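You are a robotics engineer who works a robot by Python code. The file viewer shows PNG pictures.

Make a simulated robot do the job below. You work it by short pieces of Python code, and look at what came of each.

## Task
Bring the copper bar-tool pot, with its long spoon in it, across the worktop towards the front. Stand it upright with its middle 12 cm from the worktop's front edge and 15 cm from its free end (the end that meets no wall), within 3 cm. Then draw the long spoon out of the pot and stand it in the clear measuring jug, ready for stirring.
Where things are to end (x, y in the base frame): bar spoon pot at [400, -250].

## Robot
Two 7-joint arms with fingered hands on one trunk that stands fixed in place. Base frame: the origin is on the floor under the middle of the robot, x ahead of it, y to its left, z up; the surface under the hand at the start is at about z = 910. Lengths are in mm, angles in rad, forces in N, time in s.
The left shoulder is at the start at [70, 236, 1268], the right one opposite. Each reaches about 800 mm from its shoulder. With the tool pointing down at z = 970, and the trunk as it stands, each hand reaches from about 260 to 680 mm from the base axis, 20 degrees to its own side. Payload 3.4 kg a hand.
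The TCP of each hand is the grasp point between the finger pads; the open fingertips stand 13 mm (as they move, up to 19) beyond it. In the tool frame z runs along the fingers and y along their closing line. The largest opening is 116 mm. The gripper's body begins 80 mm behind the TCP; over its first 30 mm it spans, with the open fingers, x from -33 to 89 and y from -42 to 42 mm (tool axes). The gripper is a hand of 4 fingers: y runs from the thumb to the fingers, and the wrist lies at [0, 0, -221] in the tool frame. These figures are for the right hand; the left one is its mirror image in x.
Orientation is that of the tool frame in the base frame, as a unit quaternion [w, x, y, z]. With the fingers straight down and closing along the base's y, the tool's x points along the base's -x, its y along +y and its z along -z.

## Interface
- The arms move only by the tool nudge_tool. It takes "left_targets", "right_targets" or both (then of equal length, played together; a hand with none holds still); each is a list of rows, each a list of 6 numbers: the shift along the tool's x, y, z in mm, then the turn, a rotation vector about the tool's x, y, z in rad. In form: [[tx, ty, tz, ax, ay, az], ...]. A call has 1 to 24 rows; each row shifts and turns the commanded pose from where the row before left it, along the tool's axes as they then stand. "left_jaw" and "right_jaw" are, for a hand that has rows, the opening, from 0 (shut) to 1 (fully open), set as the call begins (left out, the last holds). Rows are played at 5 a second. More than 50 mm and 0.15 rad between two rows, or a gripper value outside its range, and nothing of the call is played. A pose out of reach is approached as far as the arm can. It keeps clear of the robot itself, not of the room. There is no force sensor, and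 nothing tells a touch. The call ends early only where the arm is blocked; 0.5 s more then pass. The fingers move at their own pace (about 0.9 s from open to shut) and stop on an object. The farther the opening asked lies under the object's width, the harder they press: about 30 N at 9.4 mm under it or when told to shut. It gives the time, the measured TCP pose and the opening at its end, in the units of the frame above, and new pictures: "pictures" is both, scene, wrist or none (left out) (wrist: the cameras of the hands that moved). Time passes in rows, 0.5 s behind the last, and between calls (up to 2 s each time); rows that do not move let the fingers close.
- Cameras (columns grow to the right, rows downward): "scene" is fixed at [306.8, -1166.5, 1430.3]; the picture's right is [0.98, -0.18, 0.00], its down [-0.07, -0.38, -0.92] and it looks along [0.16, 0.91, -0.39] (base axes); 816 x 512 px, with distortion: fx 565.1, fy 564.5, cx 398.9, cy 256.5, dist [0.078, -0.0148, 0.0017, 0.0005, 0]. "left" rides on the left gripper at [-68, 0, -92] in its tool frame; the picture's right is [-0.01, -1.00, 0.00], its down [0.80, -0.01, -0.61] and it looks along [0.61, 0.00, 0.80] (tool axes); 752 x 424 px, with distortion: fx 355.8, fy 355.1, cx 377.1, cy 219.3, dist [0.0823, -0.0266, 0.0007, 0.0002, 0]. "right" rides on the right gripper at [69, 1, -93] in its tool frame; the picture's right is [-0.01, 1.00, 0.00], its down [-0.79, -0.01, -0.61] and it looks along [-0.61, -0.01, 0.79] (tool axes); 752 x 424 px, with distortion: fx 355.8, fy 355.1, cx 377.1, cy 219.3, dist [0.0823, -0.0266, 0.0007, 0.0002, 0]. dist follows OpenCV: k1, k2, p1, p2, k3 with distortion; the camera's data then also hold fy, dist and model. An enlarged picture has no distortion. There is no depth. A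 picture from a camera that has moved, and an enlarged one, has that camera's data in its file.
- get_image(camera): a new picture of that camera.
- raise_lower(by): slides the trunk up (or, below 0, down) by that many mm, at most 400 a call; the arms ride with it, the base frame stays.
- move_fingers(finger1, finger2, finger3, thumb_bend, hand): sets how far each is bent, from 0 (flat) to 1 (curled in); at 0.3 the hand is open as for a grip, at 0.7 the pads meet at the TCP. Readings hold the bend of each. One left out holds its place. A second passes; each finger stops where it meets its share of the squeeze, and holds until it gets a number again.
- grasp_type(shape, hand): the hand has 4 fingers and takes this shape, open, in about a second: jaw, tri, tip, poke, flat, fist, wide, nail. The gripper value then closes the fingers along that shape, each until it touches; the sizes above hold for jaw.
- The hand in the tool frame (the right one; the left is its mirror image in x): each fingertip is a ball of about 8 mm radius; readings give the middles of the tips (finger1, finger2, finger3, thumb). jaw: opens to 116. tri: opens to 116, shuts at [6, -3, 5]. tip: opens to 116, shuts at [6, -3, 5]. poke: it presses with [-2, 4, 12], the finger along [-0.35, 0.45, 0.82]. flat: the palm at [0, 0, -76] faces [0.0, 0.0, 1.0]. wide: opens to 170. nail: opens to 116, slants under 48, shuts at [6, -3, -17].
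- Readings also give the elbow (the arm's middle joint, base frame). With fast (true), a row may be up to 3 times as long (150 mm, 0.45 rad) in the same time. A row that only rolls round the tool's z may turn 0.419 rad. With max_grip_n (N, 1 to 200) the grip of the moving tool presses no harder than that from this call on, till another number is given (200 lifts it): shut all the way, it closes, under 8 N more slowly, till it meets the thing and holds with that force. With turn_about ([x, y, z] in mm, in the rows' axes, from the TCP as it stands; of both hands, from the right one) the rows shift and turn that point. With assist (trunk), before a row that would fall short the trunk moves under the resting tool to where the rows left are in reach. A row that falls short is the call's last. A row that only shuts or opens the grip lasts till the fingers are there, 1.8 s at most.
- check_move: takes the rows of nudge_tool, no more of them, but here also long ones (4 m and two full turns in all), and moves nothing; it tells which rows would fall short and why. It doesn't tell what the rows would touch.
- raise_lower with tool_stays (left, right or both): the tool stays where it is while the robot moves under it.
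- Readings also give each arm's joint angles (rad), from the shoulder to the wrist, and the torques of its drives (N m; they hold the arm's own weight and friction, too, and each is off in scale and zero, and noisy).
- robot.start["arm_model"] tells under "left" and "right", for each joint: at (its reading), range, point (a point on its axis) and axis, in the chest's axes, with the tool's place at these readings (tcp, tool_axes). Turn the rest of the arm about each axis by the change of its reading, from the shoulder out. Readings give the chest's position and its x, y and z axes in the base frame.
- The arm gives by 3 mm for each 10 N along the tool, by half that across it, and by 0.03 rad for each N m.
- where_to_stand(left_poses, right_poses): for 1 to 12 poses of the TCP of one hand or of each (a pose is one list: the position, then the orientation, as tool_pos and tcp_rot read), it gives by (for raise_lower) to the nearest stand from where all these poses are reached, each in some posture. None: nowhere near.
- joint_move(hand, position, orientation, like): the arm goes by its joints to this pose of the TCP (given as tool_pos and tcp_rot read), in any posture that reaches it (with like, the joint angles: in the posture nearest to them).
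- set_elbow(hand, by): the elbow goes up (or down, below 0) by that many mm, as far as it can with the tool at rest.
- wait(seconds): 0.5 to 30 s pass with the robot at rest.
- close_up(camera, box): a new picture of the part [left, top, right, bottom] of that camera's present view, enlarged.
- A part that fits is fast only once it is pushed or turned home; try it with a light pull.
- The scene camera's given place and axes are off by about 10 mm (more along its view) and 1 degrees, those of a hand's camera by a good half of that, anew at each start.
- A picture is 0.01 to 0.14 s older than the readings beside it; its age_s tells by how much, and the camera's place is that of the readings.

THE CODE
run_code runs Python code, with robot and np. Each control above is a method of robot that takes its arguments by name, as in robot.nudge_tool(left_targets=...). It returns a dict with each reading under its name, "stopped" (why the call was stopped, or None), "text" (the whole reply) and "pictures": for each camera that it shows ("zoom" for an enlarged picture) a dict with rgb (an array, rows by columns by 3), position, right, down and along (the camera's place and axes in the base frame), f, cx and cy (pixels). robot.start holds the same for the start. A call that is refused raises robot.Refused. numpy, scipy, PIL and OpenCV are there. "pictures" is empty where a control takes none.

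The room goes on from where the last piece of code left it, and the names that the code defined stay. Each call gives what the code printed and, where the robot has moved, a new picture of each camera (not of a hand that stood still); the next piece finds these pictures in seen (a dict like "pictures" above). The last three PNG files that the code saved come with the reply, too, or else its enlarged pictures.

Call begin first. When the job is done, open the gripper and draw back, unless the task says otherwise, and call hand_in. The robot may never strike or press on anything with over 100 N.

Request:
begin()

```text
The code runs in /workdir/runs/start0.
clock: 0.0
left_tool_pos: [444.3, -66.6, 1262.5]
left_tcp_rot: [-0.001, -0.001, 1.0, 0.0]
left_grip_width: 115.9
left_shape: jaw
left_bend: [0.3, 0.3, 0.3, 0.3]
left_fingertips: [[-18.6, 65.8, 5.0], [19.2, 66.7, 5.0], [19.2, -66.1, 5.1], [-18.6, -66.4, 5.3]]
left_joint angles: [2.094, -0.037, -1.564, 1.082, -1.094, 1.794, -0.393]
left_joint torques: [11.37, 3.55, 4.17, -2.35, -0.01, -0.05, 0.13]
left_elbow: [305.0, 196.1, 1402.1]
right_tool_pos: [309.0, -358.0, 1270.3]
right_tcp_rot: [-0.001, 0.0, 1.0, 0.001]
right_grip_width: 116.0
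right_shape: jaw
right_bend: [0.3, 0.3, 0.3, 0.3]
right_fingertips: [[18.7, 66.5, 4.7], [-18.7, 65.9, 4.7], [-19.5, -65.1, 4.7], [19.6, -66.1, 5.3]]
right_joint angles: [0.445, 2.152, 0.063, 2.059, -0.833, 1.759, 2.016]
right_joint torques: [2.98, 6.46, 3.55, -3.38, -0.01, 0.11, -0.04]
right_elbow: [31.8, -461.4, 1416.4]
trunk travel left (down, up): [-775.0, 165.0]
chest position: [1.0, -2.7, 1268.9]
chest axes: [[1.0, 0.0, -0.002], [0.0, 1.0, 0.0016], [0.002, -0.0016, 1.0]]
at 0 s; pictures: scene, right, left
```

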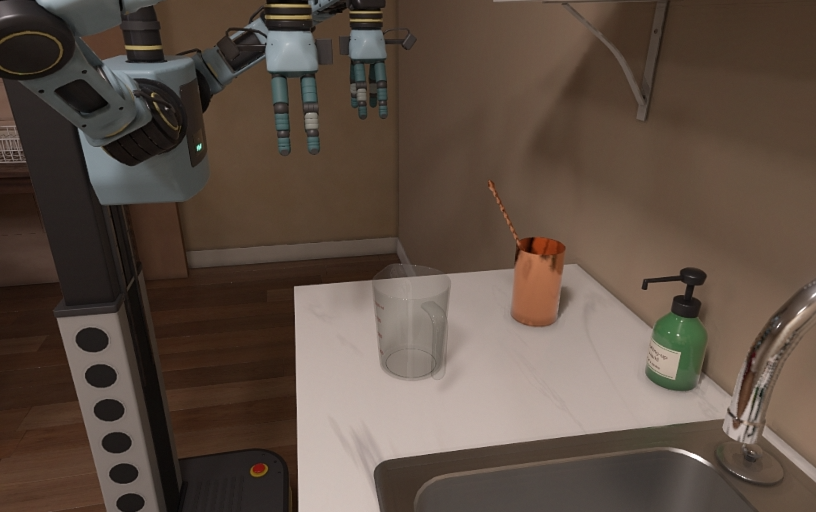

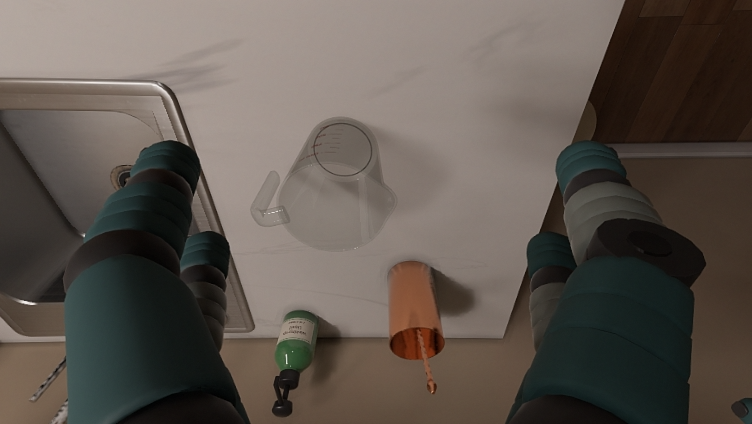

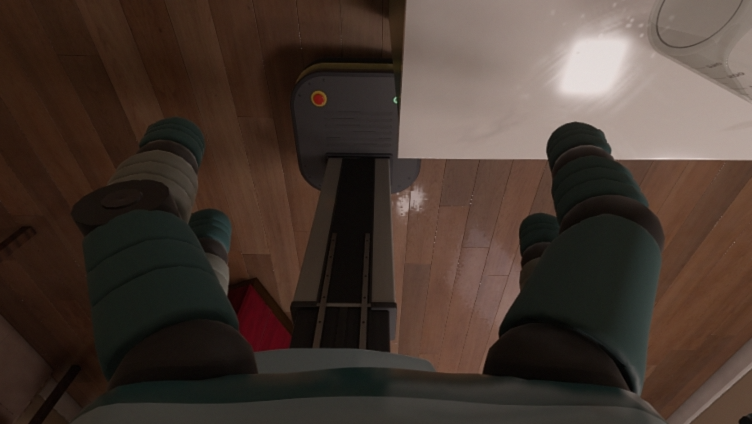

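```python
import json
s=robot.start
print(s.keys())
for k,v in s['pictures'].items():
    print(k,{a:(b if a!='rgb' else b.shape) for a,b in v.items()})
print(s['arm_model'])
r=robot.close_up(camera='scene',box=[440,160,640,340])
print(r['text'])
r=robot.close_up(camera='scene',box=[330,240,500,400])
r=robot.close_up(camera='right',box=[340,240,500,410])
```

```text
dict_keys(['stopped', 'text', 'clock', 'left_tool_pos', 'left_tcp_rot', 'left_grip_width', 'left_shape', 'left_bend', 'left_fingertips', 'left_joint angles', 'left_joint torques', 'left_elbow', 'right_tool_pos', 'right_tcp_rot', 'right_grip_width', 'right_shape', 'right_bend', 'right_fingertips', 'right_joint angles', 'right_joint torques', 'right_elbow', 'trunk travel left (down, up)', 'chest position', 'chest axes', 'pictures', 'arm_model'])
scene {'position': array([  306.8, -1166.5,  1430.3]), 'right': array([ 0.9845, -0.1756,  0.    ]), 'down': array([-0.0681, -0.3817, -0.9218]), 'along': array([ 0.1618,  0.9074, -0.3877]), 'f': 565.1, 'cx': 398.9, 'cy': 256.5, 'fy': 564.5, 'dist': array([ 0.078 , -0.0148,  0.0017,  0.0005,  0.    ]), 'model': 'radial', 'age_s': 0.126, 'rgb': (512, 816, 3)}
right {'position': array([ 240.2, -356.9, 1365. ]), 'right': array([9.6e-03, 1.0e+00, 5.0e-04]), 'down': array([ 0.7957, -0.008 ,  0.6056]), 'along': array([ 0.6056, -0.0054, -0.7959]), 'f': 355.8, 'cx': 377.1, 'cy': 219.3, 'fy': 355.1, 'dist': array([ 0.0823, -0.0266,  0.0007,  0.0002,  0.    ]), 'model': 'radial', 'age_s': 0.107, 'rgb': (424, 752, 3)}
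left {'position': array([ 512.2,  -64.3, 1354.8]), 'right': array([ 0.0097, -0.9999, -0.0016]), 'down': array([-0.7944, -0.0086,  0.6073]), 'along': array([-0.6073, -0.0047, -0.7944]), 'f': 355.8, 'cx': 377.1, 'cy': 219.3, 'fy': 355.1, 'dist': array([ 0.0823, -0.0266,  0.0007,  0.0002,  0.    ]), 'model': 'radial', 'age_s': 0.127, 'rgb': (424, 752, 3)}
{'left': {'at': [2.09457, -0.03718, -1.56434, 1.08298, -1.0945, 1.79402, -0.39305], 'range': [[-1.15192, 2.96706], [-0.40143, 2.56563], [-2.56563, 2.56563], [0.03491, 2.51327], [-2.86234, 2.86234], [-2.00713, 2.00713], [-3.00197, 3.00197]], 'point': [[67.4, 171.3, -0.1], [67.4, 238.2, -0.2], [138.4, 235.2, 41.0], [302.8, 199.5, 136.7], [361.5, 124.7, 171.4], [438.7, -61.0, 217.8], [438.8, -61.2, 162.8]], 'axis': [[0.0, -1.0, 0.0016], [-0.5019, 0.0014, 0.865], [-0.8644, 0.0364, -0.5016], [0.5016, -0.0078, -0.865], [-0.3739, 0.8998, -0.2249], [0.9233, 0.3841, 0.0019], [-0.0031, 0.0026, 1.0]], 'slides': [False, False, False, False, False, False, False], 'tcp': [439.4, -61.6, -3.6], 'tool_axes': [[-1.0, -0.0012, -0.0031], [-0.0012, 1.0, -0.0026], [0.0031, -0.0026, -1.0]]}, 'right': {'at': [0.44471, 2.15251, 0.06336, 2.05966, -0.83217, 1.75964, 2.01603], 'range': [[-1.15192, 2.96706], [-0.40143, 2.56563], [-2.56563, 2.56563], [0.03491, 2.51327], [-2.86234, 2.86234], [-2.00713, 2.00713], [-3.00197, 3.00197]], 'point': [[67.4, -167.1, 0.5], [67.4, -234.0, 0.6], [48.0, -302.5, 41.4], [27.7, -461.3, 150.2], [119.5, -440.8, 187.6], [302.4, -353.5, 226.7], [302.5, -353.6, 171.7]], 'axis': [[0.0, -1.0, 0.0016], [-0.9019, -0.0007, -0.432], [-0.2374, -0.8347, 0.4969], [-0.4173, 0.5495, 0.7238], [0.8859, 0.4234, 0.1893], [-0.4306, 0.9025, -0.0033], [0.0029, -0.0022, -1.0]], 'slides': [False, False, False, False, False, False, False], 'tcp':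 [303.0, -353.9, 5.3], 'tool_axes': [[-1.0, 0.0, -0.0029], [0.0, 1.0, -0.0022], [0.0029, -0.0022, -1.0]]}}
2.84 times; it has an f, cx and cy of its own
at 0 s; pictures: 002_zoom.png, 003_zoom.png, 004_zoom.png
```

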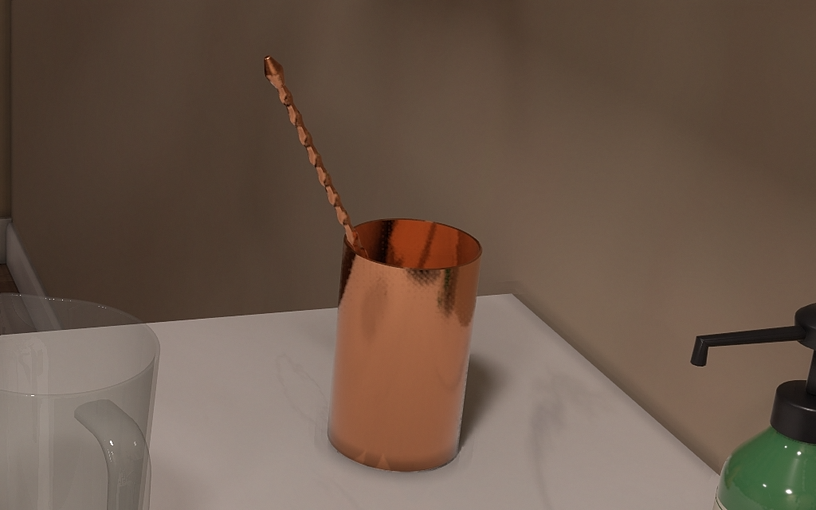

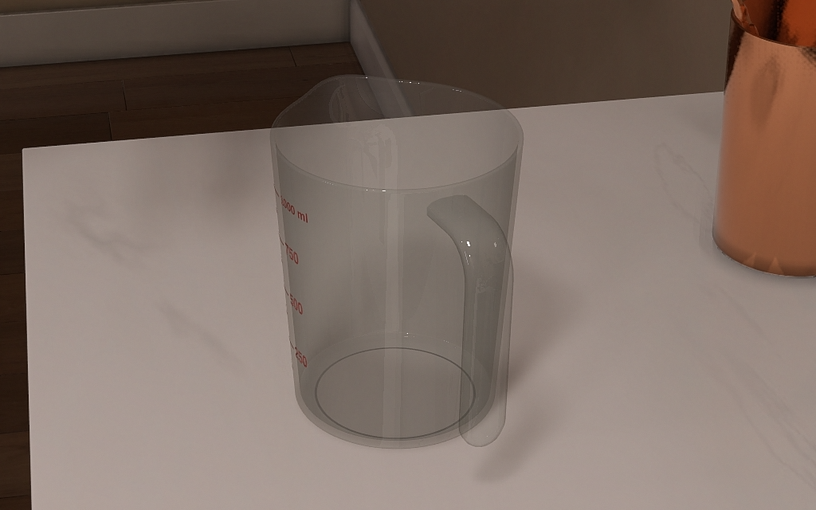

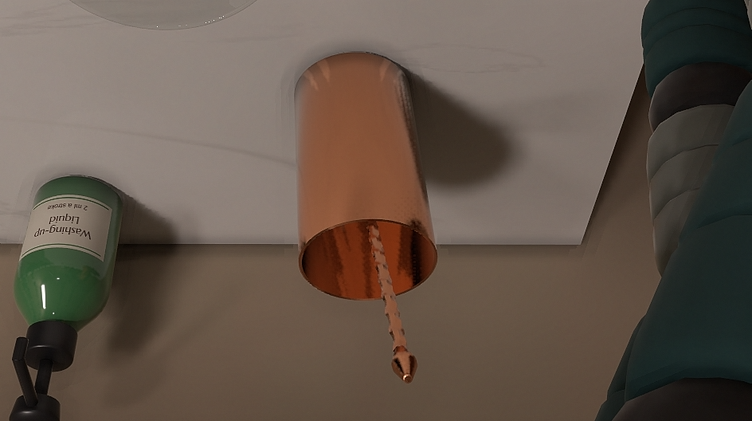

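```python
import cv2
from scipy.spatial.transform import Rotation as Rot
from PIL import Image, ImageDraw
np.set_printoptions(precision=3,suppress=True,linewidth=150)
def Kd(c):
    K=np.array([[c['f'],0,c['cx']],[0,c.get('fy',c['f']),c['cy']],[0,0,1.]])
    d=np.array(c.get('dist',np.zeros(5)) if c.get('dist',None) is not None else np.zeros(5),float)
    return K,d
def ray(c,u,v):
    K,d=Kd(c)
    p=cv2.undistortPoints(np.array([[[u,v]]],float),K,d)[0,0]
    w=p[0]*np.array(c['right'])+p[1]*np.array(c['down'])+np.array(c['along'])
    return np.array(c['position'],float),w/np.linalg.norm(w)
def onz(c,u,v,z):
    o,w=ray(c,u,v); return o+w*(z-o[2])/w[2]
def proj(c,P):
    K,d=Kd(c); P=np.atleast_2d(P)-np.array(c['position'])
    Q=np.stack([P@c['right'],P@c['down'],P@c['along']],1)
    return cv2.projectPoints(Q.astype(float),np.zeros(3),np.zeros(3),K,d)[0][:,0]
def tri(*obs):
    A=np.zeros((3,3));b=np.zeros(3);L=[]
    for c,u,v in obs:
        o,w=ray(c,u,v);M=np.eye(3)-np.outer(w,w);A+=M;b+=M@o;L.append((o,M))
    p=np.linalg.solve(A,b)
    return p,[round(float(np.linalg.norm(M@(p-o))),1) for o,M in L]
S0=s['pictures']['scene'];R0=s['pictures']['right'];L0=s['pictures']['left']
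print('corner back',tri((S0,578,264),(R0,503,338)))
print('corner front',tri((S0,294.5,286),(L0,398,158.5)))
print(onz(S0,294.5,286,910),onz(L0,398,158.5,910),onz(S0,578,264,910),onz(R0,503,338,910))
print('front edge',onz(S0,298,510,910),onz(L0,406,2,910))
print('end edge',onz(L0,750,160,910),onz(R0,625,2,910))
print('spoon tip',tri((S0,490.5,181),(R0,433,394)))
print('pot rim centre',tri((S0,541.5,245.5),(R0,417,343)))
print('jug bottom',tri((S0,410,364),(R0,342,149)))
print('jug rim',tri((S0,412,279),(R0,334,203)))
print('pot bottom front',onz(R0,411,261,910),onz(S0,534,326,910))
```

```text
corner back (array([ 894.98 , -102.062,  922.896]), [5.9, 5.9])
corner front (array([281.958, -93.771, 920.919]), [2.5, 2.5])
[279.176 -67.946 910.   ] [278.95  -94.911 910.   ] [919.177 -63.635 910.   ] [903.365 -98.125 910.   ]
front edge [ 279.947 -661.887  910.   ] [461.334 -94.55  910.   ]
end edge [ 277.176 -560.42   910.   ] [298.292 -94.024 910.   ]
spoon tip (array([ 611.707, -302.496, 1180.601]), [4.1, 4.1])
pot rim centre (array([ 711.316, -301.739, 1057.966]), [5.9, 5.9])
jug bottom (array([ 460.057, -406.941,  916.248]), [0.4, 0.4])
jug rim (array([ 457.659, -403.259, 1061.484]), [6.8, 6.8])
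pot bottom front [ 679.418 -301.2    910.   ] [ 709.586 -314.884  910.   ]
at 0 s; pictures: none, as the robot has not moved
```

```python
def onx(c,u,v,x):
    o,w=ray(c,u,v); return o+w*(x-o[0])/w[0]
def ony(c,u,v,y):
    o,w=ray(c,u,v); return o+w*(y-o[1])/w[1]
b=onx(S0,641,120,895);print('bracket low',b, onx(S0,665,1,895))
print(ony(S0,563,3,b[1]),ony(S0,494,1,b[1]))
print('soap',tri((S0,692,274),(R0,282,409)), onz(S0,672,378,915))
r=robot.close_up(camera='scene',box=[470,0,700,140])
def q2R(q): return Rot.from_quat([q[1],q[2],q[3],q[0]]).as_matrix()
def R2q(R):
    q=Rot.from_matrix(R).as_quat(); return [float(q[3]),float(q[0]),float(q[1]),float(q[2])]
def ori(az,pitch,roll=0):
    # z: azimuth az, pitch below horizontal; roll 0: tool x down/back (as at start)
    a,p=np.radians(az),np.radians(pitch)
    z=np.array([np.cos(a)*np.cos(p),np.sin(a)*np.cos(p),-np.sin(p)])
    y=np.array([-np.sin(a),np.cos(a),0]); x=np.cross(y,z)
    return np.stack([x,y,z],1)@Rot.from_euler('z',roll,degrees=True).as_matrix()
print(ori(0,90))
for az in (-60,-45,-30,0,30,45,60):
  for p in (15,30,45):
    o=[]
    for roll in (0,180):
      for P in ([711,-301,1000],[400,-250,1000]):
        try:
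            r=robot.where_to_stand(right_poses=[P+R2q(ori(az,p,roll))]); o.append(r.get('by'))
        except Exception as e: o.append(str(e))
    print(az,p,o)
print(r)
```

```text
bracket low [ 895.    -249.028 1263.372] [ 895.    -255.415 1447.461]
[ 729.171 -249.028 1447.199] [ 617.597 -249.028 1450.844]
soap (array([ 838.293, -514.514, 1089.011]), [6.0, 6.0]) [ 850.208 -507.302  915.   ]
[[-1.  0.  0.]
 [ 0.  1.  0.]
 [-0.  0. -1.]]
-60 15 [-200.0, 0.0, -200.0, 0.0]
-60 30 [None, 0.0, None, 0.0]
-60 45 [None, 0.0, None, 0.0]
-45 15 [-200.0, 0.0, -200.0, 0.0]
-45 30 [-100.0, 0.0, -100.0, 0.0]
-45 45 [-100.0, 0.0, -100.0, 0.0]
-30 15 [-200.0, 0.0, -200.0, 0.0]
-30 30 [-100.0, 0.0, -100.0, 0.0]
-30 45 [-100.0, 100.0, -100.0, 100.0]
0 15 [-100.0, 0.0, -100.0, 0.0]
0 30 [-100.0, 100.0, -100.0, 100.0]
0 45 [-100.0, 100.0, -100.0, 100.0]
30 15 [-200.0, 0.0, -200.0, 0.0]
30 30 [-100.0, 0.0, -100.0, 0.0]
30 45 [-100.0, 0.0, -100.0, 0.0]
45 15 [-200.0, 0.0, -200.0, 0.0]
45 30 [-100.0, 0.0, -100.0, 0.0]
45 45 [None, 0.0, None, 0.0]
60 15 [None, 0.0, None, 0.0]
60 30 [None, 0.0, None, 0.0]
60 45 [None, 0.0, None, 0.0]
{'stopped': None, 'text': 'by: 0.0', 'by': 0.0, 'pictures': {}}
at 0 s; pictures: scene, 005_zoom.png
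```

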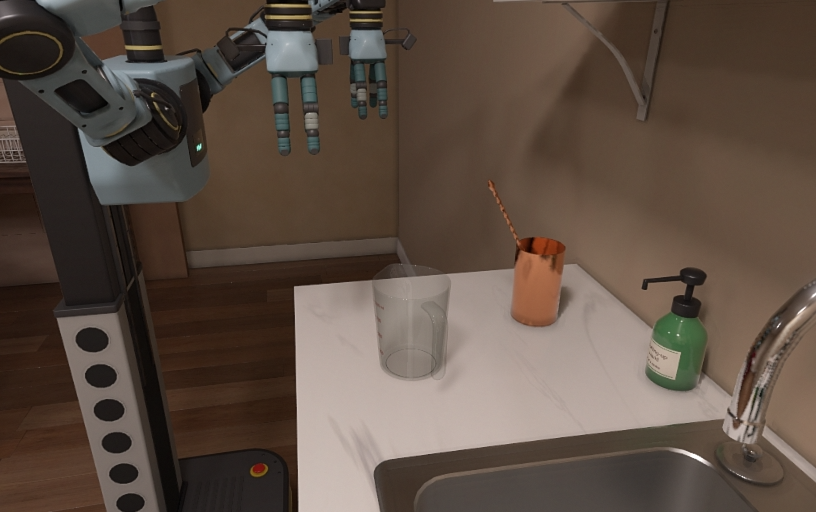

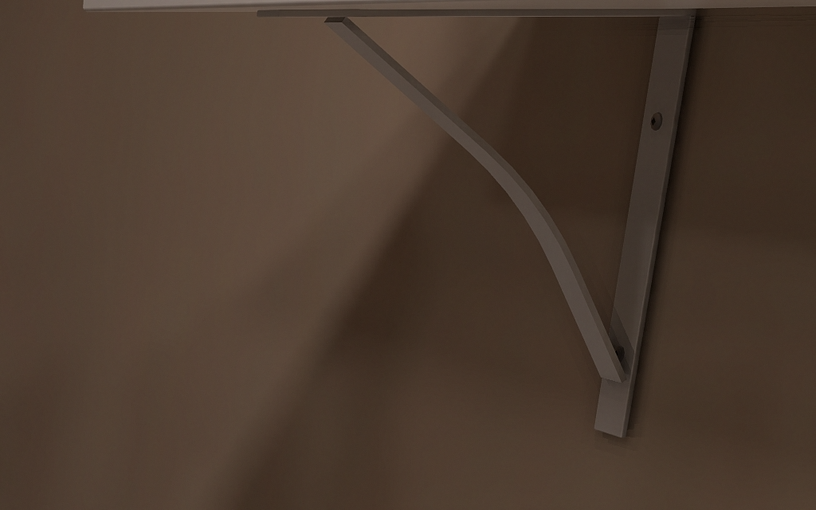

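```python
state=dict(s)
def upd(r):
    for k,v in r.items():
        if k not in('pictures',): state[k]=v
    return r
def pose(h): return np.array(state[h+'_tool_pos'],float),q2R(state[h+'_tcp_rot'])
def mkrows(p0,R0_,wps,step=25,astep=0.1,ease=True):
    rows=[];p,R=p0.copy(),R0_.copy()
    for (p1,R1) in wps:
        p1=np.array(p1,float); R1=R if R1 is None else R1
        rv=Rot.from_matrix(R.T@R1).as_rotvec()
        n=max(1,int(np.ceil(max(np.linalg.norm(p1-p)/step,np.linalg.norm(rv)/astep))))
        if ease and n>=3:
            w=np.array([.35,.7]+[1]*(n-2)+[.7,.35]); 
        else: w=np.ones(n)
        f=np.cumsum(w)/w.sum()
        pa,Ra=p.copy(),R.copy()
        for t in f:
            pn=pa+(p1-pa)*t; Rn=Ra@Rot.from_rotvec(rv*t).as_matrix()
            rows.append([float(x) for x in np.r_[R.T@(pn-p),Rot.from_matrix(R.T@Rn).as_rotvec()]])
            p,R=pn,Rn
    return rows
def show(h):
    p,R=pose(h)
    print(h,'pos',p,'z',R[:,2],'x',R[:,0],'w',state[h+'_grip_width'],'elbow',state[h+'_elbow'],'q',state[h+'_joint angles'],'chest',state['chest position'])
def go(h,wps,step=25,astep=0.1,pictures='none',ease=True,**kw):
    p,R=pose(h); rows=mkrows(p,R,wps,step,astep,ease)
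    for i in range(0,len(rows),24):
        last=i+24>=len(rows)
        r=upd(robot.nudge_tool(**{h+'_targets':rows[i:i+24]},pictures=pictures if last else 'none',**kw))
        if r['stopped']: print('STOPPED',r['stopped']); break
    show(h); return r
def chk(h,wps,step=25,astep=0.1):
    p,R=pose(h); rows=mkrows(p,R,wps,step,astep,False)
    if len(rows)>24: rows=mkrows(p,R,wps,1000,0.5,False)
    r=robot.check_move(**{h+'_targets':rows}); print(r['text']); return r
chk('left',[([420,250,1262],None)])
r=go('left',[([420,250,1262],None)],step=40)
r=go('right',[([420,-330,1270],None)],pictures='wrist')
R1=r['pictures']['right']
print(r['text'])
r=go('right',[([520,-250,1270],None)],pictures='wrist')
R2=r['pictures']['right']
Image.fromarray(R1['rgb']).save('R1.png')
```

```text
every row is in reach
left fingertips at the last pose, as now bent (base frame): [[438.0, 319.0, 1258.0], [400.0, 319.0, 1258.0], [400.0, 187.0, 1258.0], [438.0, 187.0, 1258.0]]
left pos [ 418.8  253.1 1262.5] z [-0.002  0.002 -1.   ] x [-1.    -0.     0.002] w 115.9 elbow [217.0, 449.8, 1366.6] q [2.168, 0.984, -1.616, 1.778, -1.138, 1.936, -0.703] chest [1.8, 0.1, 1267.4]
right pos [ 417.4 -331.3 1271.1] z [-0.002  0.002 -1.   ] x [-1.    -0.     0.002] w 116.0 elbow [131.1, -426.3, 1457.1] q [-0.162, 2.335, 0.417, 1.707, -0.799, 1.616, 1.957] chest [2.3, 0.3, 1267.7]
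clock: 6.1
left_tool_pos: [418.6, 253.3, 1262.5]
left_tcp_rot: [-0.001, -0.001, 1.0, 0.001]
left_grip_width: 115.9
left_shape: jaw
left_bend: [0.3, 0.3, 0.3, 0.3]
left_fingertips: [[-18.6, 65.8, 5.0], [19.2, 66.7, 5.0], [19.2, -66.1, 5.1], [-18.6, -66.4, 5.3]]
left_joint angles: [2.168, 0.986, -1.616, 1.782, -1.138, 1.936, -0.702]
left_joint torques: [8.82, -1.93, 5.6, -2.23, -0.1, 0.0, 0.12]
left_elbow: [217.2, 450.4, 1363.0]
right_tool_pos: [417.4, -331.3, 1271.1]
right_tcp_rot: [-0.001, 0.0, 1.0, 0.001]
right_grip_width: 116.0
right_shape: jaw
right_bend: [0.3, 0.3, 0.3, 0.3]
right_fingertips: [[18.7, 66.5, 4.7], [-18.7, 65.9, 4.7], [-19.5, -65.1, 4.7], [19.6, -66.1, 5.3]]
right_joint angles: [-0.162, 2.335, 0.417, 1.707, -0.799, 1.616, 1.957]
right_joint torques: [6.79, 5.7, 3.82, -3.76, 0.03, 0.16, -0.05]
right_elbow: [131.1, -426.3, 1457.1]
right joints allow a turn about the tool's z of: [1.222, -5.061]
trunk travel left (down, up): [-775.0, 165.0]
chest position: [2.3, 0.3, 1267.7]
chest axes: [[1.0, 0.0, -0.0021], [0.0, 1.0, 0.0002], [0.0021, -0.0002, 1.0]]
right pos [ 520.  -249.5 1269.3] z [-0.004  0.    -1.   ] x [-1.     0.     0.004] w 116.0 elbow [241.7, -368.4, 1438.7] q [-0.723, 2.557, 0.92, 1.258, -0.899, 1.696, 2.054] chest [4.3, -0.2, 1267.0]
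at 8 s; pictures: scene, right, left, R1.png
```

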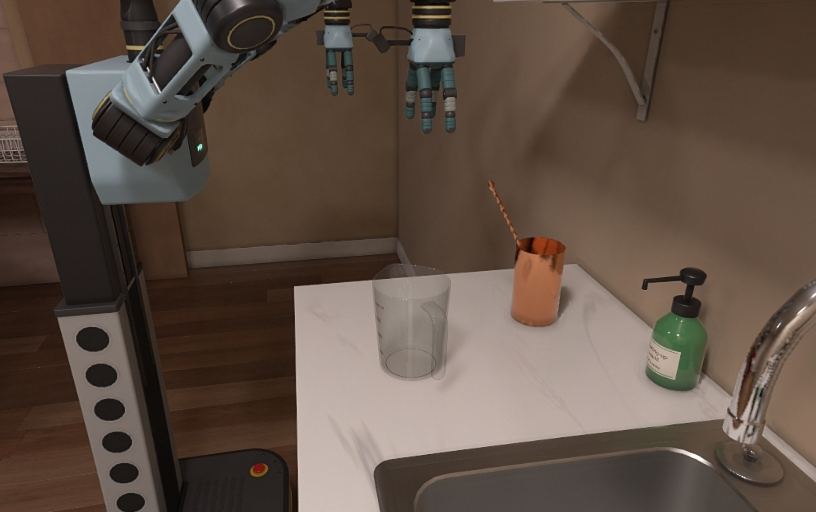

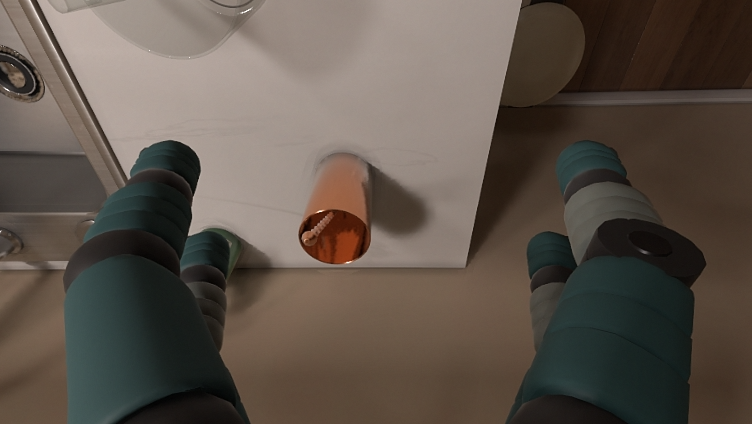

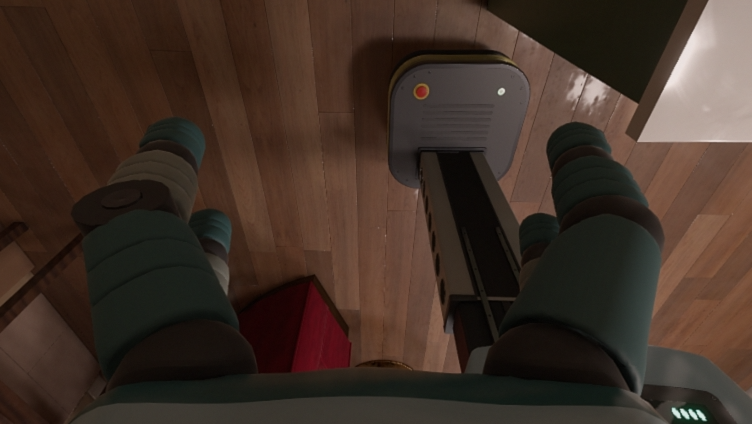

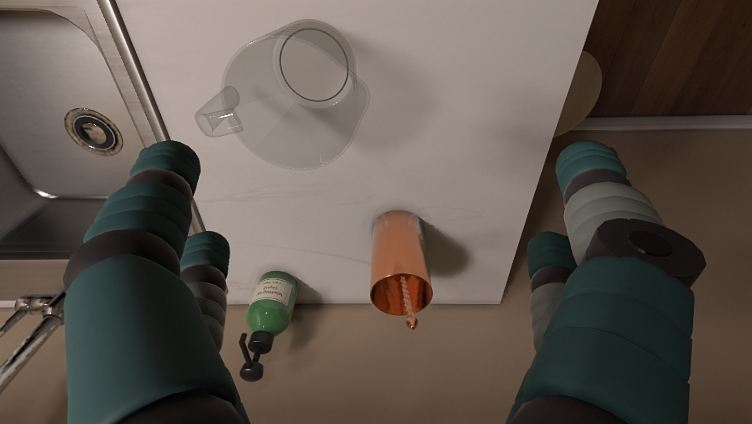

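```python
z=robot.close_up(camera='right',box=[270,140,410,280])['pictures']['zoom'];Z2=z
print('corner back',tri((R0,503,338),(R1,500,304),(R2,466.5,267.5)))
print('spoon tip',tri((R0,433,393),(R1,413,327),(R2,307,243)))
print('pot rim centre',tri((R0,417,343),(R1,401.5,294.5),(R2,335,236.5)))
print('jug bottom',tri((R0,342,149),(R1,314,64)))
def crop(c,box,sc=4,pts=None,name='c.png'):
    im=Image.fromarray(c['rgb']).crop(box).resize(((box[2]-box[0])*sc,(box[3]-box[1])*sc),Image.BICUBIC)
    d=ImageDraw.Draw(im)
    for P,col in (pts or []):
        for u,v in proj(c,P):
            x=(u+.5-box[0])*sc;y=(v+.5-box[1])*sc
            d.ellipse([x-1.5,y-1.5,x+1.5,y+1.5],fill=col)
    if name: im.save(name)
    return im
def circ(cx,cy,z,r,n=48):
    t=np.linspace(0,2*np.pi,n,endpoint=False); return np.stack([cx+r*np.cos(t),cy+r*np.sin(t),z+0*t],1)
def hcat(ims,name):
    W=sum(i.width for i in ims);H=max(i.height for i in ims);o=Image.new('RGB',(W,H));x=0
    for i in ims:o.paste(i,(x,0));x+=i.width
    o.save(name)
pts=[(circ(713,-298,1055,39),'cyan'),(circ(713,-298,910,38),'yellow')]
hcat([crop(R0,(370,245,470,405),4,pts,None),crop(R1,(350,190,450,350),4,pts,None),crop(R2,(285,130,385,290),4,pts,None),crop(S0,(480,170,580,330),4,pts,None)],'pot.png')
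pts=[(circ(459,-405,1062,58),'cyan'),(circ(459,-405,910,47),'yellow')]
hcat([crop(R0,(240,100,410,260),4,pts,None),crop(R1,(190,10,380,180),4,pts,None)],'jug.png')
```

```text
corner back (array([915.792, -92.021, 900.578]), [1.3, 1.5, 2.8])
spoon tip (array([ 622.784, -300.199, 1168.125]), [1.3, 0.6, 1.5])
pot rim centre (array([ 721.917, -300.088, 1043.332]), [0.7, 1.4, 2.1])
jug bottom (array([ 464.357, -407.631,  906.332]), [0.4, 0.4])
at 8 s; pictures: pot.png, jug.png
```

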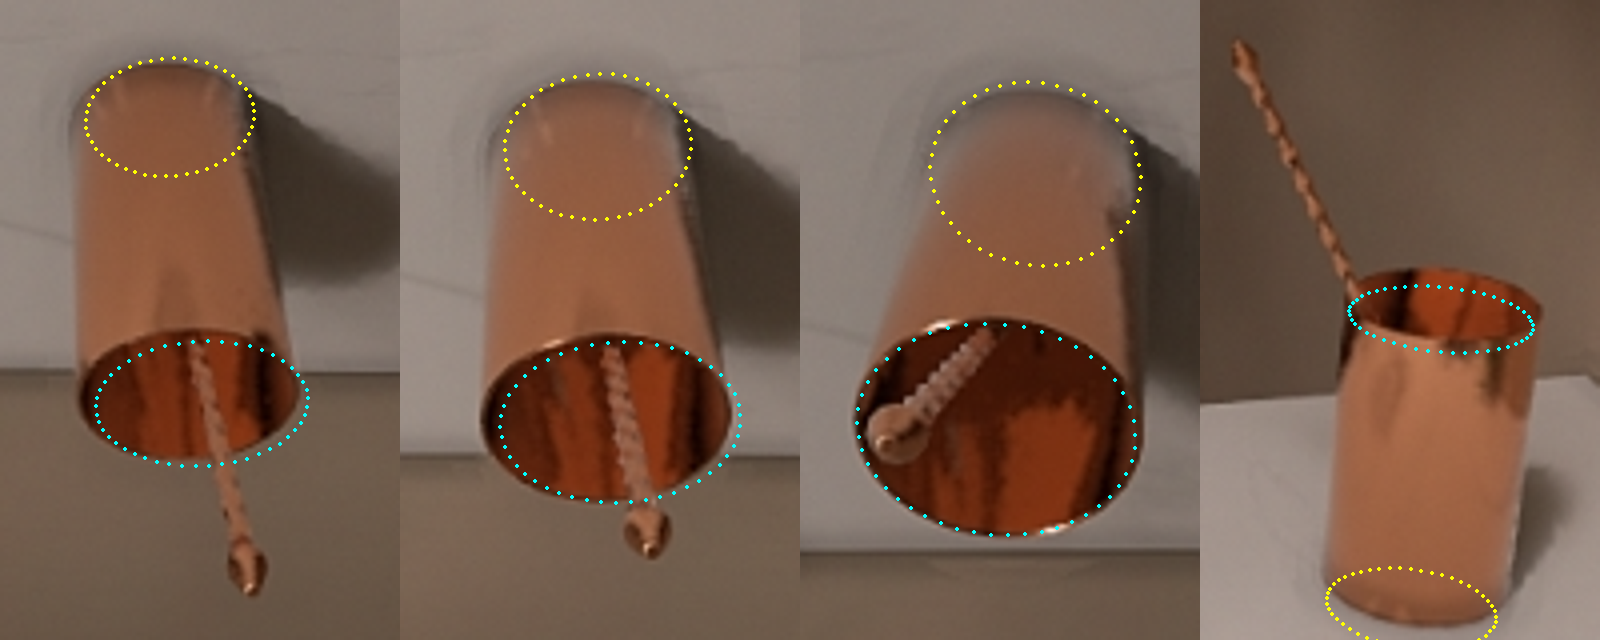

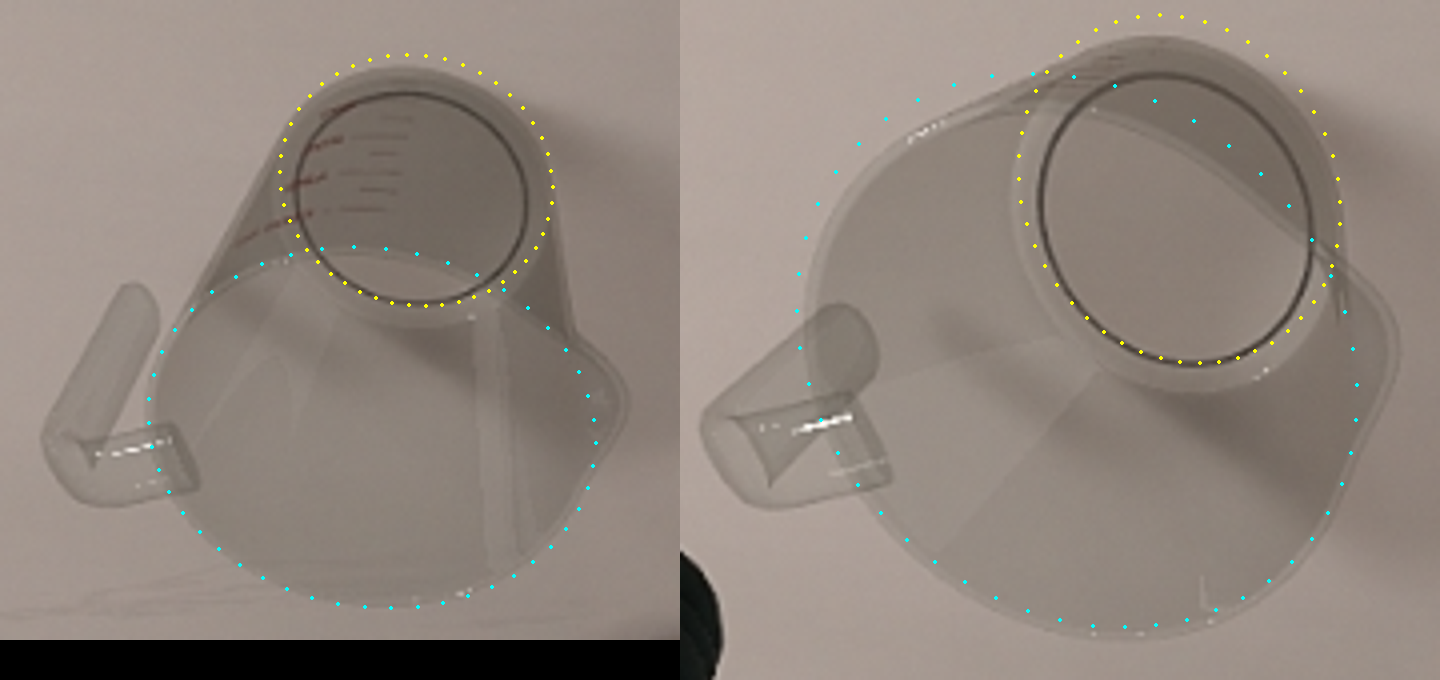

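```python
for az in (-40,-30,-20):
  for az2 in (az,0):
    ps=[[716,-300,995]+R2q(ori(az,22)),[569,-215,995]+R2q(ori(az,22)),[400,-250,995]+R2q(ori(az2,22)),[520,-220,1020]+R2q(ori(az,22))]
    print(az,az2,robot.where_to_stand(right_poses=ps)['text'])
Rg=ori(-30,22)
chk('right',[([500,-230,1260],None),([560,-210,1200],Rg),([569,-215,1100],Rg),([569,-215,995],Rg),([716,-300,995],Rg)])
```

```text
-40 -40 by: 0.0
-40 0 by: -400.0
-30 -30 by: 0.0
-30 0 by: -400.0
-20 -20 by: 0.0
-20 0 by: -400.0
right hand would fall short: row 4, 5, 6, 7 (row 4: joint 1, 7 at its end (1 is at the shoulder); short by 30.0 mm and 0.436 rad; another posture of the arm reaches the last pose; with assist the robot looks for a place from which the rows are in reach)
right fingertips at the last pose, as now bent (base frame): [[749.0, -241.0, 976.0], [761.0, -248.0, 1012.0], [695.0, -362.0, 1011.0], [683.0, -355.0, 976.0]]
at 8 s; pictures: scene
```

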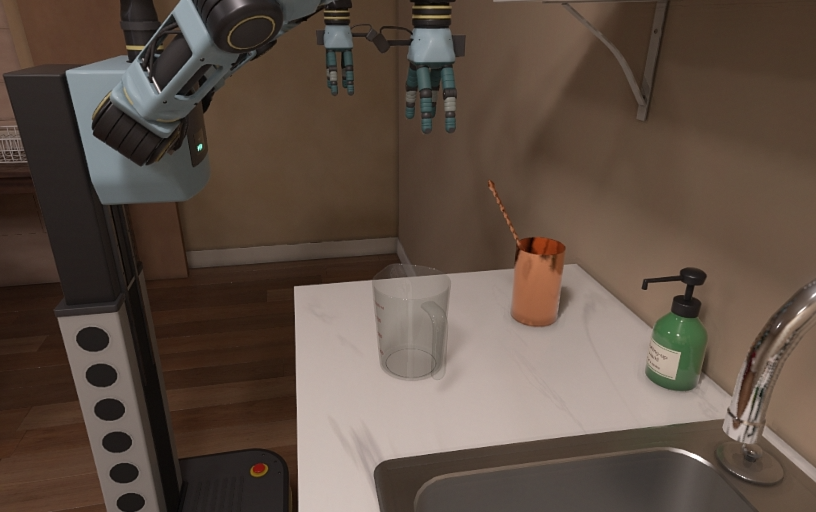

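```python
from scipy.optimize import least_squares
AM=s['arm_model']
def fk(h,q,chest=None):
    m=AM[h];R=np.eye(3);t=np.zeros(3);pts=[]
    for i in range(7):
        a=np.array(m['axis'][i]);a=a/np.linalg.norm(a);p=np.array(m['point'][i])
        pts.append(R@p+t)
        Ri=Rot.from_rotvec(a*(q[i]-m['at'][i])).as_matrix()
        t=R@(p-Ri@p)+t;R=R@Ri
    c=np.array(state['chest position'] if chest is None else chest,float)
    return R@np.array(m['tcp'])+t+c, R@np.array(m['tool_axes']).T, np.array(pts)+c
p,R,pts=fk('right',state['right_joint angles']);print(p,R,pts)
def ik(h,P,Rt,q0,chest=None,w=0.02):
    rg=np.array(AM[h]['range']);q0=np.clip(q0,rg[:,0]+.02,rg[:,1]-.02)
    def f(q):
        p,R,_=fk(h,q,chest)
        return np.r_[(p-P)/100,Rot.from_matrix(R.T@Rt).as_rotvec()*2,w*(q-q0)*0.1]
    r=least_squares(f,q0,bounds=(rg[:,0]+.01,rg[:,1]-.01),max_nfev=60)
    return r.x,np.linalg.norm(r.fun[:6])
def enum(h,P,Rt,chest=None,n=30,seed=0):
    rg=np.array(AM[h]['range']);g=np.random.default_rng(seed);out=[]
    for i in range(n):
        q,e=ik(h,np.array(P,float),Rt,g.uniform(rg[:,0],rg[:,1]),chest)
        if e<0.01:
            out.append((float(np.min(np.minimum(q-rg[:,0],rg[:,1]-q))),q,fk(h,q,chest)[2][3]))
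    out.sort(key=lambda x:-x[0]);return out
for P in ([716,-300,995],[400,-250,995]):
    print(P)
    for m,q,e in enum('right',P,Rg): print(round(m,2),q,e.round())
```

```text
[ 518.845 -246.867 1271.397] [[-1.    -0.001  0.001]
 [-0.001  1.    -0.001]
 [-0.001 -0.001 -1.   ]] [[  71.7   -167.3   1267.5  ]
 [  71.694 -234.2   1267.604]
 [ 116.925 -279.409 1319.019]
 [ 243.665 -365.88  1437.031]
 [ 337.351 -341.891 1466.928]
 [ 518.648 -246.683 1492.798]
 [ 518.647 -246.731 1437.798]]
[716, -300, 995]
0.88 [ 0.98   0.545 -1.232  1.228 -0.118 -1.13  -0.005] [ 283. -353. 1138.]
0.59 [ 0.586  0.187 -0.383  1.228 -0.599 -0.964 -0.506] [ 244. -275. 1057.]
0.55 [ 0.57   0.144 -0.32   1.228 -0.638 -0.94  -0.547] [ 242. -265. 1054.]
0.44 [ 1.506  0.495 -2.122  1.228  0.326 -1.086  0.457] [ 322. -343. 1237.]
0.12 [ 0.557 -0.28   0.256  1.228 -0.979 -0.658 -0.918] [ 236. -166. 1058.]
0.11 [ 1.669  0.366 -2.452  1.228  0.507 -1.014  0.645] [ 335. -315. 1272.]
0.1 [ 0.563 -0.301  0.287  1.228  2.146  0.641  2.206] [ 236. -161. 1060.]
0.04 [ 1.497  0.499 -2.108  1.228 -2.823  1.089 -2.693] [ 322. -344. 1235.]
0.01 [ 0.598 -0.391  0.426  1.228 -1.063 -0.566 -1.015] [ 239. -141. 1070.]
0.01 [ 0.598 -0.391  0.426  1.228 -1.063 -0.566 -1.015] [ 239. -141. 1070.]
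0.01 [ 1.466  0.515 -2.051  1.228 -2.852  1.097 -2.723] [ 320. -347. 1229.]
[400, -250, 995]
0.09 [-0.661 -0.065 -0.34   2.426  2.033  0.92   2.478] [ -74. -207. 1036.]
0.09 [ 0.523  0.972 -1.429  2.427 -0.502 -1.908  0.201] [ 164. -444. 1116.]
0.09 [-0.703 -0.187 -0.312  2.427 -1.124 -0.813 -0.733] [ -80. -175. 1046.]
0.09 [-0.673 -0.096 -0.332  2.427 -1.113 -0.892 -0.681] [ -76. -199. 1038.]
0.09 [-0.51   0.296 -0.458  2.427 -1.02  -1.235 -0.467] [ -35. -302. 1023.]
0.01 [-0.768 -0.391 -0.277  2.427 -1.127 -0.635 -0.86 ] [ -82. -123. 1068.]
0.01 [2.957 2.428 2.392 2.426 2.317 1.606 2.956] [  52. -399. 1048.]
0.01 [ 1.691  0.541 -2.547  2.426 -2.839  1.997 -2.044] [ 315. -361. 1274.]
0.01 [ 1.691  0.541 -2.547  2.426 -2.839  1.997 -2.044] [ 315. -361. 1274.]
at 8 s; pictures: none, as the robot has not moved
```

```python
def best(h,P,Rt,chest,q0):
    rg=np.array(AM[h]['range'])
    def f(q):
        p,R,_=fk(h,q,chest)
        m=np.minimum(q-rg[:,0],rg[:,1]-q)
        return np.r_[(p-P)/10,Rot.from_matrix(R.T@Rt).as_rotvec()*20,0.3*np.maximum(0,0.8-m)**2,0.01*(q-q0)]
    r=least_squares(f,np.clip(q0,rg[:,0]+.02,rg[:,1]-.02),bounds=(rg[:,0]+.01,rg[:,1]-.01),max_nfev=80)
    q=r.x;return q,np.linalg.norm(r.fun[:6]),float(np.min(np.minimum(q-rg[:,0],rg[:,1]-q))),fk(h,q,chest)[2][3]
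q0=np.array([0.98,0.545,-1.232,1.228,-0.118,-1.13,0])
for dz in (0,50,100,150):
  for az in (-40,-30,-15,0):
    ch=[3,0,1268+dz]
    a=best('right',np.array([716,-300,995.]),ori(az,22),ch,q0)
    b=best('right',np.array([400,-250,995.]),ori(az,22),ch,np.array([0,0.6,-1,2.3,-0.7,-1.6,0]))
    print(dz,az,'pick',round(a[1],2),round(a[2],2),a[3].round(),'place',round(b[1],2),round(b[2],2),b[0].round(2),b[3].round())
```

```text
0 -40 pick 0.0 0.75 [ 298. -315. 1138.] place 0.0 0.18 [-0.39  0.2  -0.53  2.33 -1.13 -1.41 -0.42] [  -9. -275. 1009.]
0 -30 pick 0.0 0.88 [ 282. -352. 1139.] place 0.0 0.09 [-0.43  0.43 -0.52  2.42 -0.97 -1.35 -0.38] [ -12. -336. 1027.]
0 -15 pick 0.0 1.12 [ 260. -393. 1149.] place 0.23 0.01 [ 0.09  1.16 -1.06  2.5  -0.64 -1.48  0.1 ] [  97. -475. 1138.]
0 0 pick 0.0 1.15 [ 245. -420. 1166.] place 0.75 0.01 [ 1.04  1.43 -2.06  2.5  -0.7  -1.21  0.38] [ 119. -501. 1225.]
50 -40 pick 0.0 0.72 [ 300. -294. 1180.] place 0.0 0.33 [-0.4   0.25 -0.54  2.18 -1.14 -1.37 -0.25] [ -10. -288. 1061.]
50 -30 pick 0.0 0.87 [ 282. -333. 1174.] place 0.0 0.25 [-0.39  0.51 -0.59  2.27 -0.99 -1.34 -0.18] [  -1. -355. 1082.]
50 -15 pick 0.0 1.04 [ 261. -376. 1180.] place 0.0 0.16 [-0.25  0.98 -0.79  2.35 -0.8  -1.29  0.05] [  48. -450. 1150.]
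50 0 pick 0.0 1.16 [ 246. -402. 1191.] place 0.0 0.14 [-0.06  1.31 -1.01  2.37 -0.81 -1.08  0.28] [  80. -492. 1224.]
100 -40 pick 0.0 0.49 [ 305. -250. 1226.] place 0.0 0.5 [-0.36  0.29 -0.58  2.02 -1.15 -1.35 -0.08] [  -2. -297. 1111.]
100 -30 pick 0.0 0.75 [ 285. -303. 1211.] place 0.0 0.42 [-0.33  0.55 -0.68  2.09 -1.01 -1.33 -0.  ] [  13. -363. 1132.]
100 -15 pick 0.0 0.94 [ 265. -351. 1213.] place 0.0 0.34 [-0.14  0.95 -0.96  2.17 -0.87 -1.27  0.2 ] [  62. -443. 1191.]
100 0 pick 0.0 0.99 [ 247. -375. 1212.] place 0.0 0.32 [-0.18  1.16 -0.94  2.19 -0.94 -0.99  0.32] [  64. -475. 1237.]
150 -40 pick 1.54 0.17 [ 295. -208. 1262.] place 0.0 0.64 [-0.27  0.35 -0.67  1.83 -1.12 -1.37  0.11] [  21. -311. 1159.]
150 -30 pick 0.04 0.24 [ 292. -228. 1256.] place 0.0 0.61 [-0.24  0.56 -0.79  1.9  -1.03 -1.32  0.17] [  32. -363. 1179.]
150 -15 pick 0.0 0.66 [ 273. -309. 1248.] place 0.0 0.54 [-0.06  0.89 -1.08  1.97 -0.94 -1.24  0.33] [  72. -430. 1226.]
150 0 pick 0.0 0.68 [ 262. -337. 1251.] place 0.0 0.52 [-0.03  1.07 -1.14  1.99 -1.04 -1.    0.45] [  79. -462. 1264.]
at 8 s; pictures: none, as the robot has not moved
```

```python
go('right',[([400,-280,1270],None)],step=35)
upd(robot.raise_lower(by=80));show('right');show('left')
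qa=np.array(state['right_joint angles'])
Pm=np.array([500,-220,1290.])
qb,e,m,el=best('right',Pm,Rg,None,np.array([0.8,0.7,-1.2,2.0,-0.2,-1.6,0]))
print(qb,e,m,el)
for t in np.linspace(0,1,11):
    p,R,pts=fk('right',qa+(qb-qa)*t);print(round(t,1),p.round(),pts[5].round(),pts[3].round())
Pm=np.array([540,-220,1200.])
qb,e,m,el=best('right',Pm,Rg,None,np.array([0.8,0.7,-1.2,2.0,-0.2,-1.6,0]))
print(qb,e,m,el)
```

```text
right pos [ 401.7 -280.4 1270.7] z [ 0.     0.002 -1.   ] x [-1.  0.  0.] w 116.0 elbow [155.8, -449.4, 1420.5] q [-0.396, 2.175, 0.857, 1.82, -0.93, 1.751, 2.253] chest [2.6, -0.3, 1269.8]
right pos [ 401.3 -279.9 1350.6] z [-0.002  0.002 -1.   ] x [-1.    -0.     0.002] w 116.0 elbow [156.0, -450.3, 1496.1] q [-0.408, 2.168, 0.874, 1.822, -0.937, 1.759, 2.258] chest [4.1, -0.5, 1347.5]
left pos [ 418.4  251.5 1341.7] z [-0.002  0.002 -1.   ] x [-1.    -0.002  0.002] w 115.9 elbow [217.1, 449.1, 1443.8] q [2.183, 0.986, -1.637, 1.782, -1.133, 1.927, -0.705] chest [4.1, -0.5, 1347.5]
[ 0.382 -0.096 -0.426  2.346 -0.83  -1.754 -1.192] 0.0028280889878673976 0.1671523083417843 [ 197.211 -196.939 1106.424]
0.0 [ 399. -279. 1352.] [ 399. -279. 1573.] [ 156. -448. 1499.]
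0.1 [ 443. -271. 1338.] [ 390. -350. 1538.] [ 129. -482. 1453.]
0.2 [ 486. -267. 1348.] [ 380. -400. 1489.] [ 108. -503. 1397.]
0.3 [ 523. -274. 1374.] [ 372. -425. 1432.] [  95. -508. 1335.]
0.4 [ 547. -295. 1401.] [ 369. -424. 1375.] [  92. -498. 1273.]
0.5 [ 560. -325. 1417.] [ 371. -398. 1327.] [  98. -473. 1214.]
0.6 [ 563. -353. 1413.] [ 375. -352. 1296.] [ 113. -435. 1164.]
0.7 [ 559. -364. 1388.] [ 376. -292. 1285.] [ 133. -385. 1126.]
0.8 [ 550. -347. 1350.] [ 371. -228. 1297.] [ 157. -326. 1103.]
0.9 [ 533. -297. 1313.] [ 354. -167. 1328.] [ 179. -262. 1097.]
1.0 [ 500. -220. 1290.] [ 322. -117. 1373.] [ 197. -197. 1106.]
[ 0.257  0.101 -0.458  2.175 -0.724 -1.563 -0.858] 0.0022513891713880083 0.3383456696566136 [ 166.342 -249.92  1090.441]
at 12 s; pictures: scene, right, left
```

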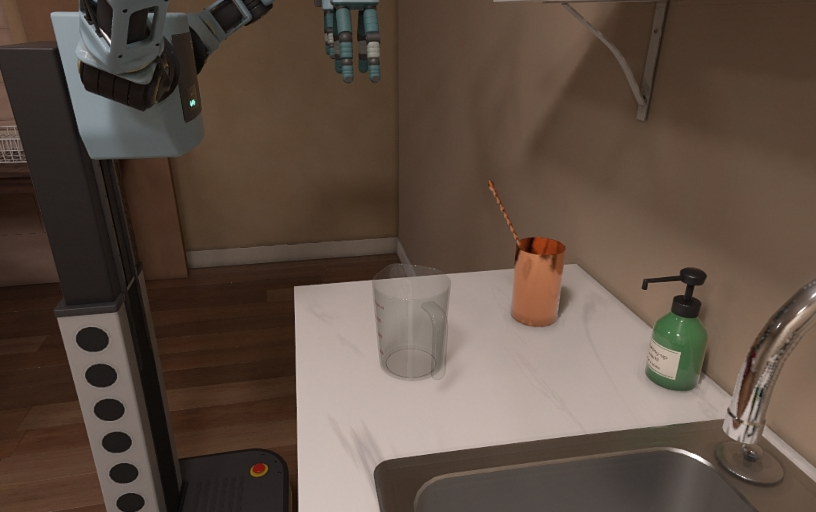

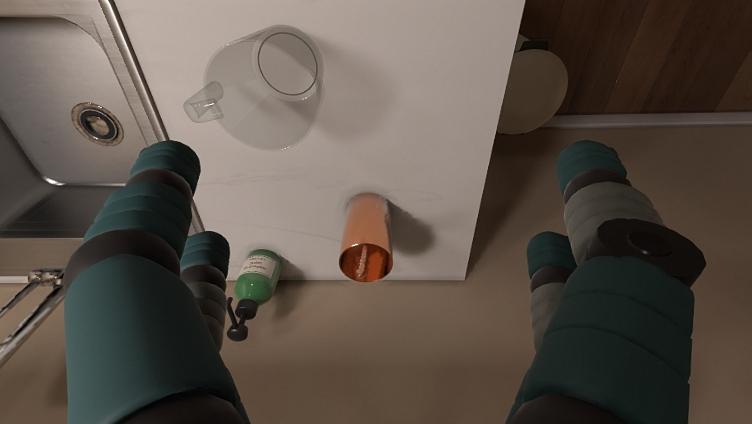

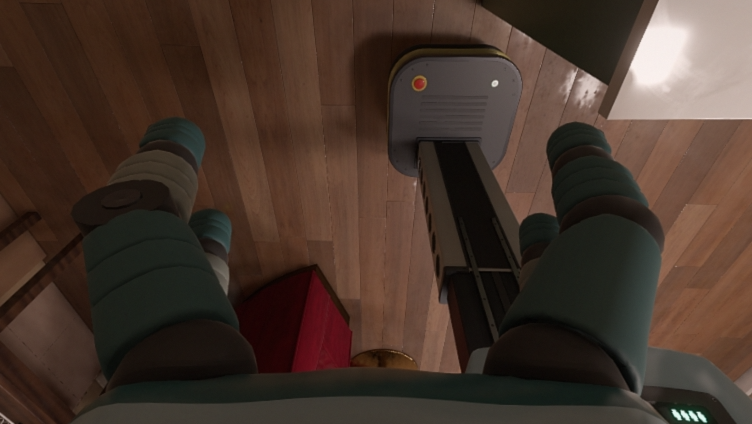

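```python
Pm=np.array([490,-220,1190.])
qb,e,m,el=best('right',Pm,Rg,None,np.array([0.3,0.4,-0.8,2.2,-0.7,-1.6,-0.5]))
print(qb,e,m,el)
ok=True
for t in np.linspace(0,1,11):
    p,R,pts=fk('right',qa+(qb-qa)*t);print(round(t,1),p.round(),pts[5].round(),pts[3].round())
    if p[0]>570 or p[2]<1180: ok=False
if ok:
    r=upd(robot.joint_move(hand='right',position=[float(x) for x in Pm],orientation=R2q(Rg),like=[float(x) for x in qb]));print(r['stopped']);show('right')
```

```text
[ 0.069  0.084 -0.488  2.345 -0.831 -1.552 -0.886] 0.0022674206556680537 0.1680821657256688 [ 116.25  -244.533 1076.959]
0.0 [ 399. -279. 1352.] [ 399. -279. 1573.] [ 156. -448. 1499.]
0.1 [ 439. -272. 1324.] [ 397. -345. 1529.] [ 134. -480. 1455.]
0.2 [ 479. -266. 1313.] [ 391. -393. 1471.] [ 114. -501. 1403.]
0.3 [ 514. -266. 1315.] [ 382. -418. 1408.] [  98. -508. 1347.]
0.4 [ 542. -276. 1322.] [ 374. -418. 1344.] [  86. -503. 1289.]
0.5 [ 560. -294. 1323.] [ 367. -395. 1287.] [  81. -484. 1233.]
0.6 [ 568. -312. 1313.] [ 361. -352. 1244.] [  80. -453. 1181.]
0.7 [ 564. -321. 1289.] [ 355. -296. 1220.] [  85. -411. 1138.]
0.8 [ 550. -311. 1253.] [ 346. -233. 1218.] [  94. -361. 1105.]
0.9 [ 526. -277. 1217.] [ 333. -171. 1236.] [ 105. -304. 1084.]
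1.0 [ 490. -220. 1190.] [ 312. -117. 1273.] [ 116. -245. 1077.]
None
right pos [ 490.4 -220.  1190.1] z [ 0.802 -0.464 -0.377] x [-0.325  0.191 -0.926] w 116.1 elbow [253.4, -418.8, 1247.0] q [1.047, 0.815, -1.354, 2.349, -0.005, -2.011, 0.051] chest [3.7, 0.5, 1346.7]
at 16 s; pictures: scene, right
```

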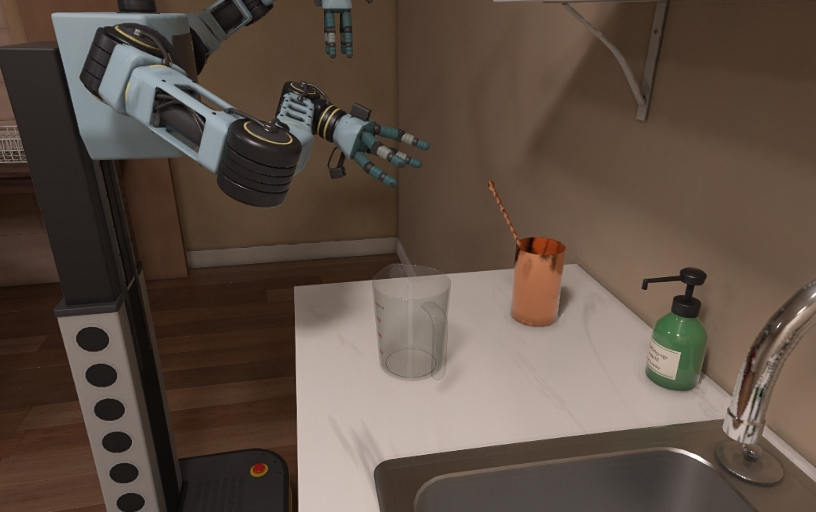

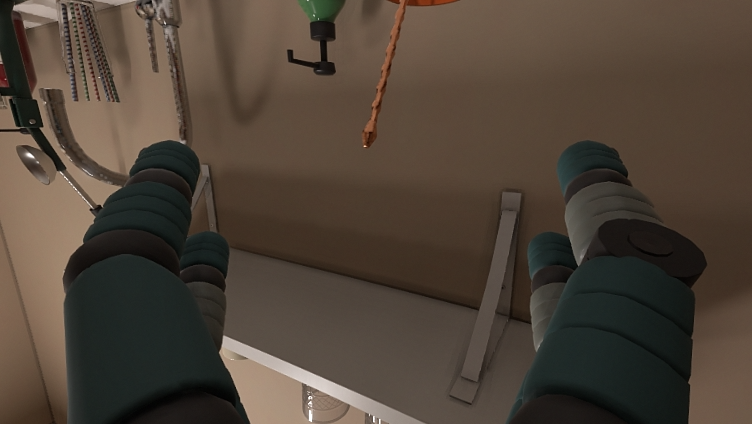

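```python
R4=seen['right']
path=[([540,-198,1100],Rg),([560,-210,995],Rg),([716,-300,995],Rg),([716,-300,1020],Rg),([560,-230,1020],Rg),([400,-250,1020],Rg),([400,-250,995],Rg),([320,-204,995],Rg)]
chk('right',path)
upd(robot.set_elbow(hand='right',by=-60));show('right')
chk('right',path)
```

```text
every row is in reach
right fingertips at the last pose, as now bent (base frame): [[351.0, -147.0, 975.0], [363.0, -154.0, 1010.0], [297.0, -268.0, 1011.0], [285.0, -261.0, 975.0]]
right pos [ 490.7 -219.9 1190.2] z [ 0.802 -0.461 -0.38 ] x [-0.328  0.191 -0.925] w 116.1 elbow [230.3, -398.9, 1195.3] q [0.749, 0.735, -1.077, 2.347, -0.211, -1.983, -0.175] chest [2.8, -0.0, 1348.3]
every row is in reach
right fingertips at the last pose, as now bent (base frame): [[351.0, -147.0, 974.0], [363.0, -154.0, 1010.0], [297.0, -268.0, 1010.0], [285.0, -261.0, 975.0]]
at 17 s; pictures: scene
```

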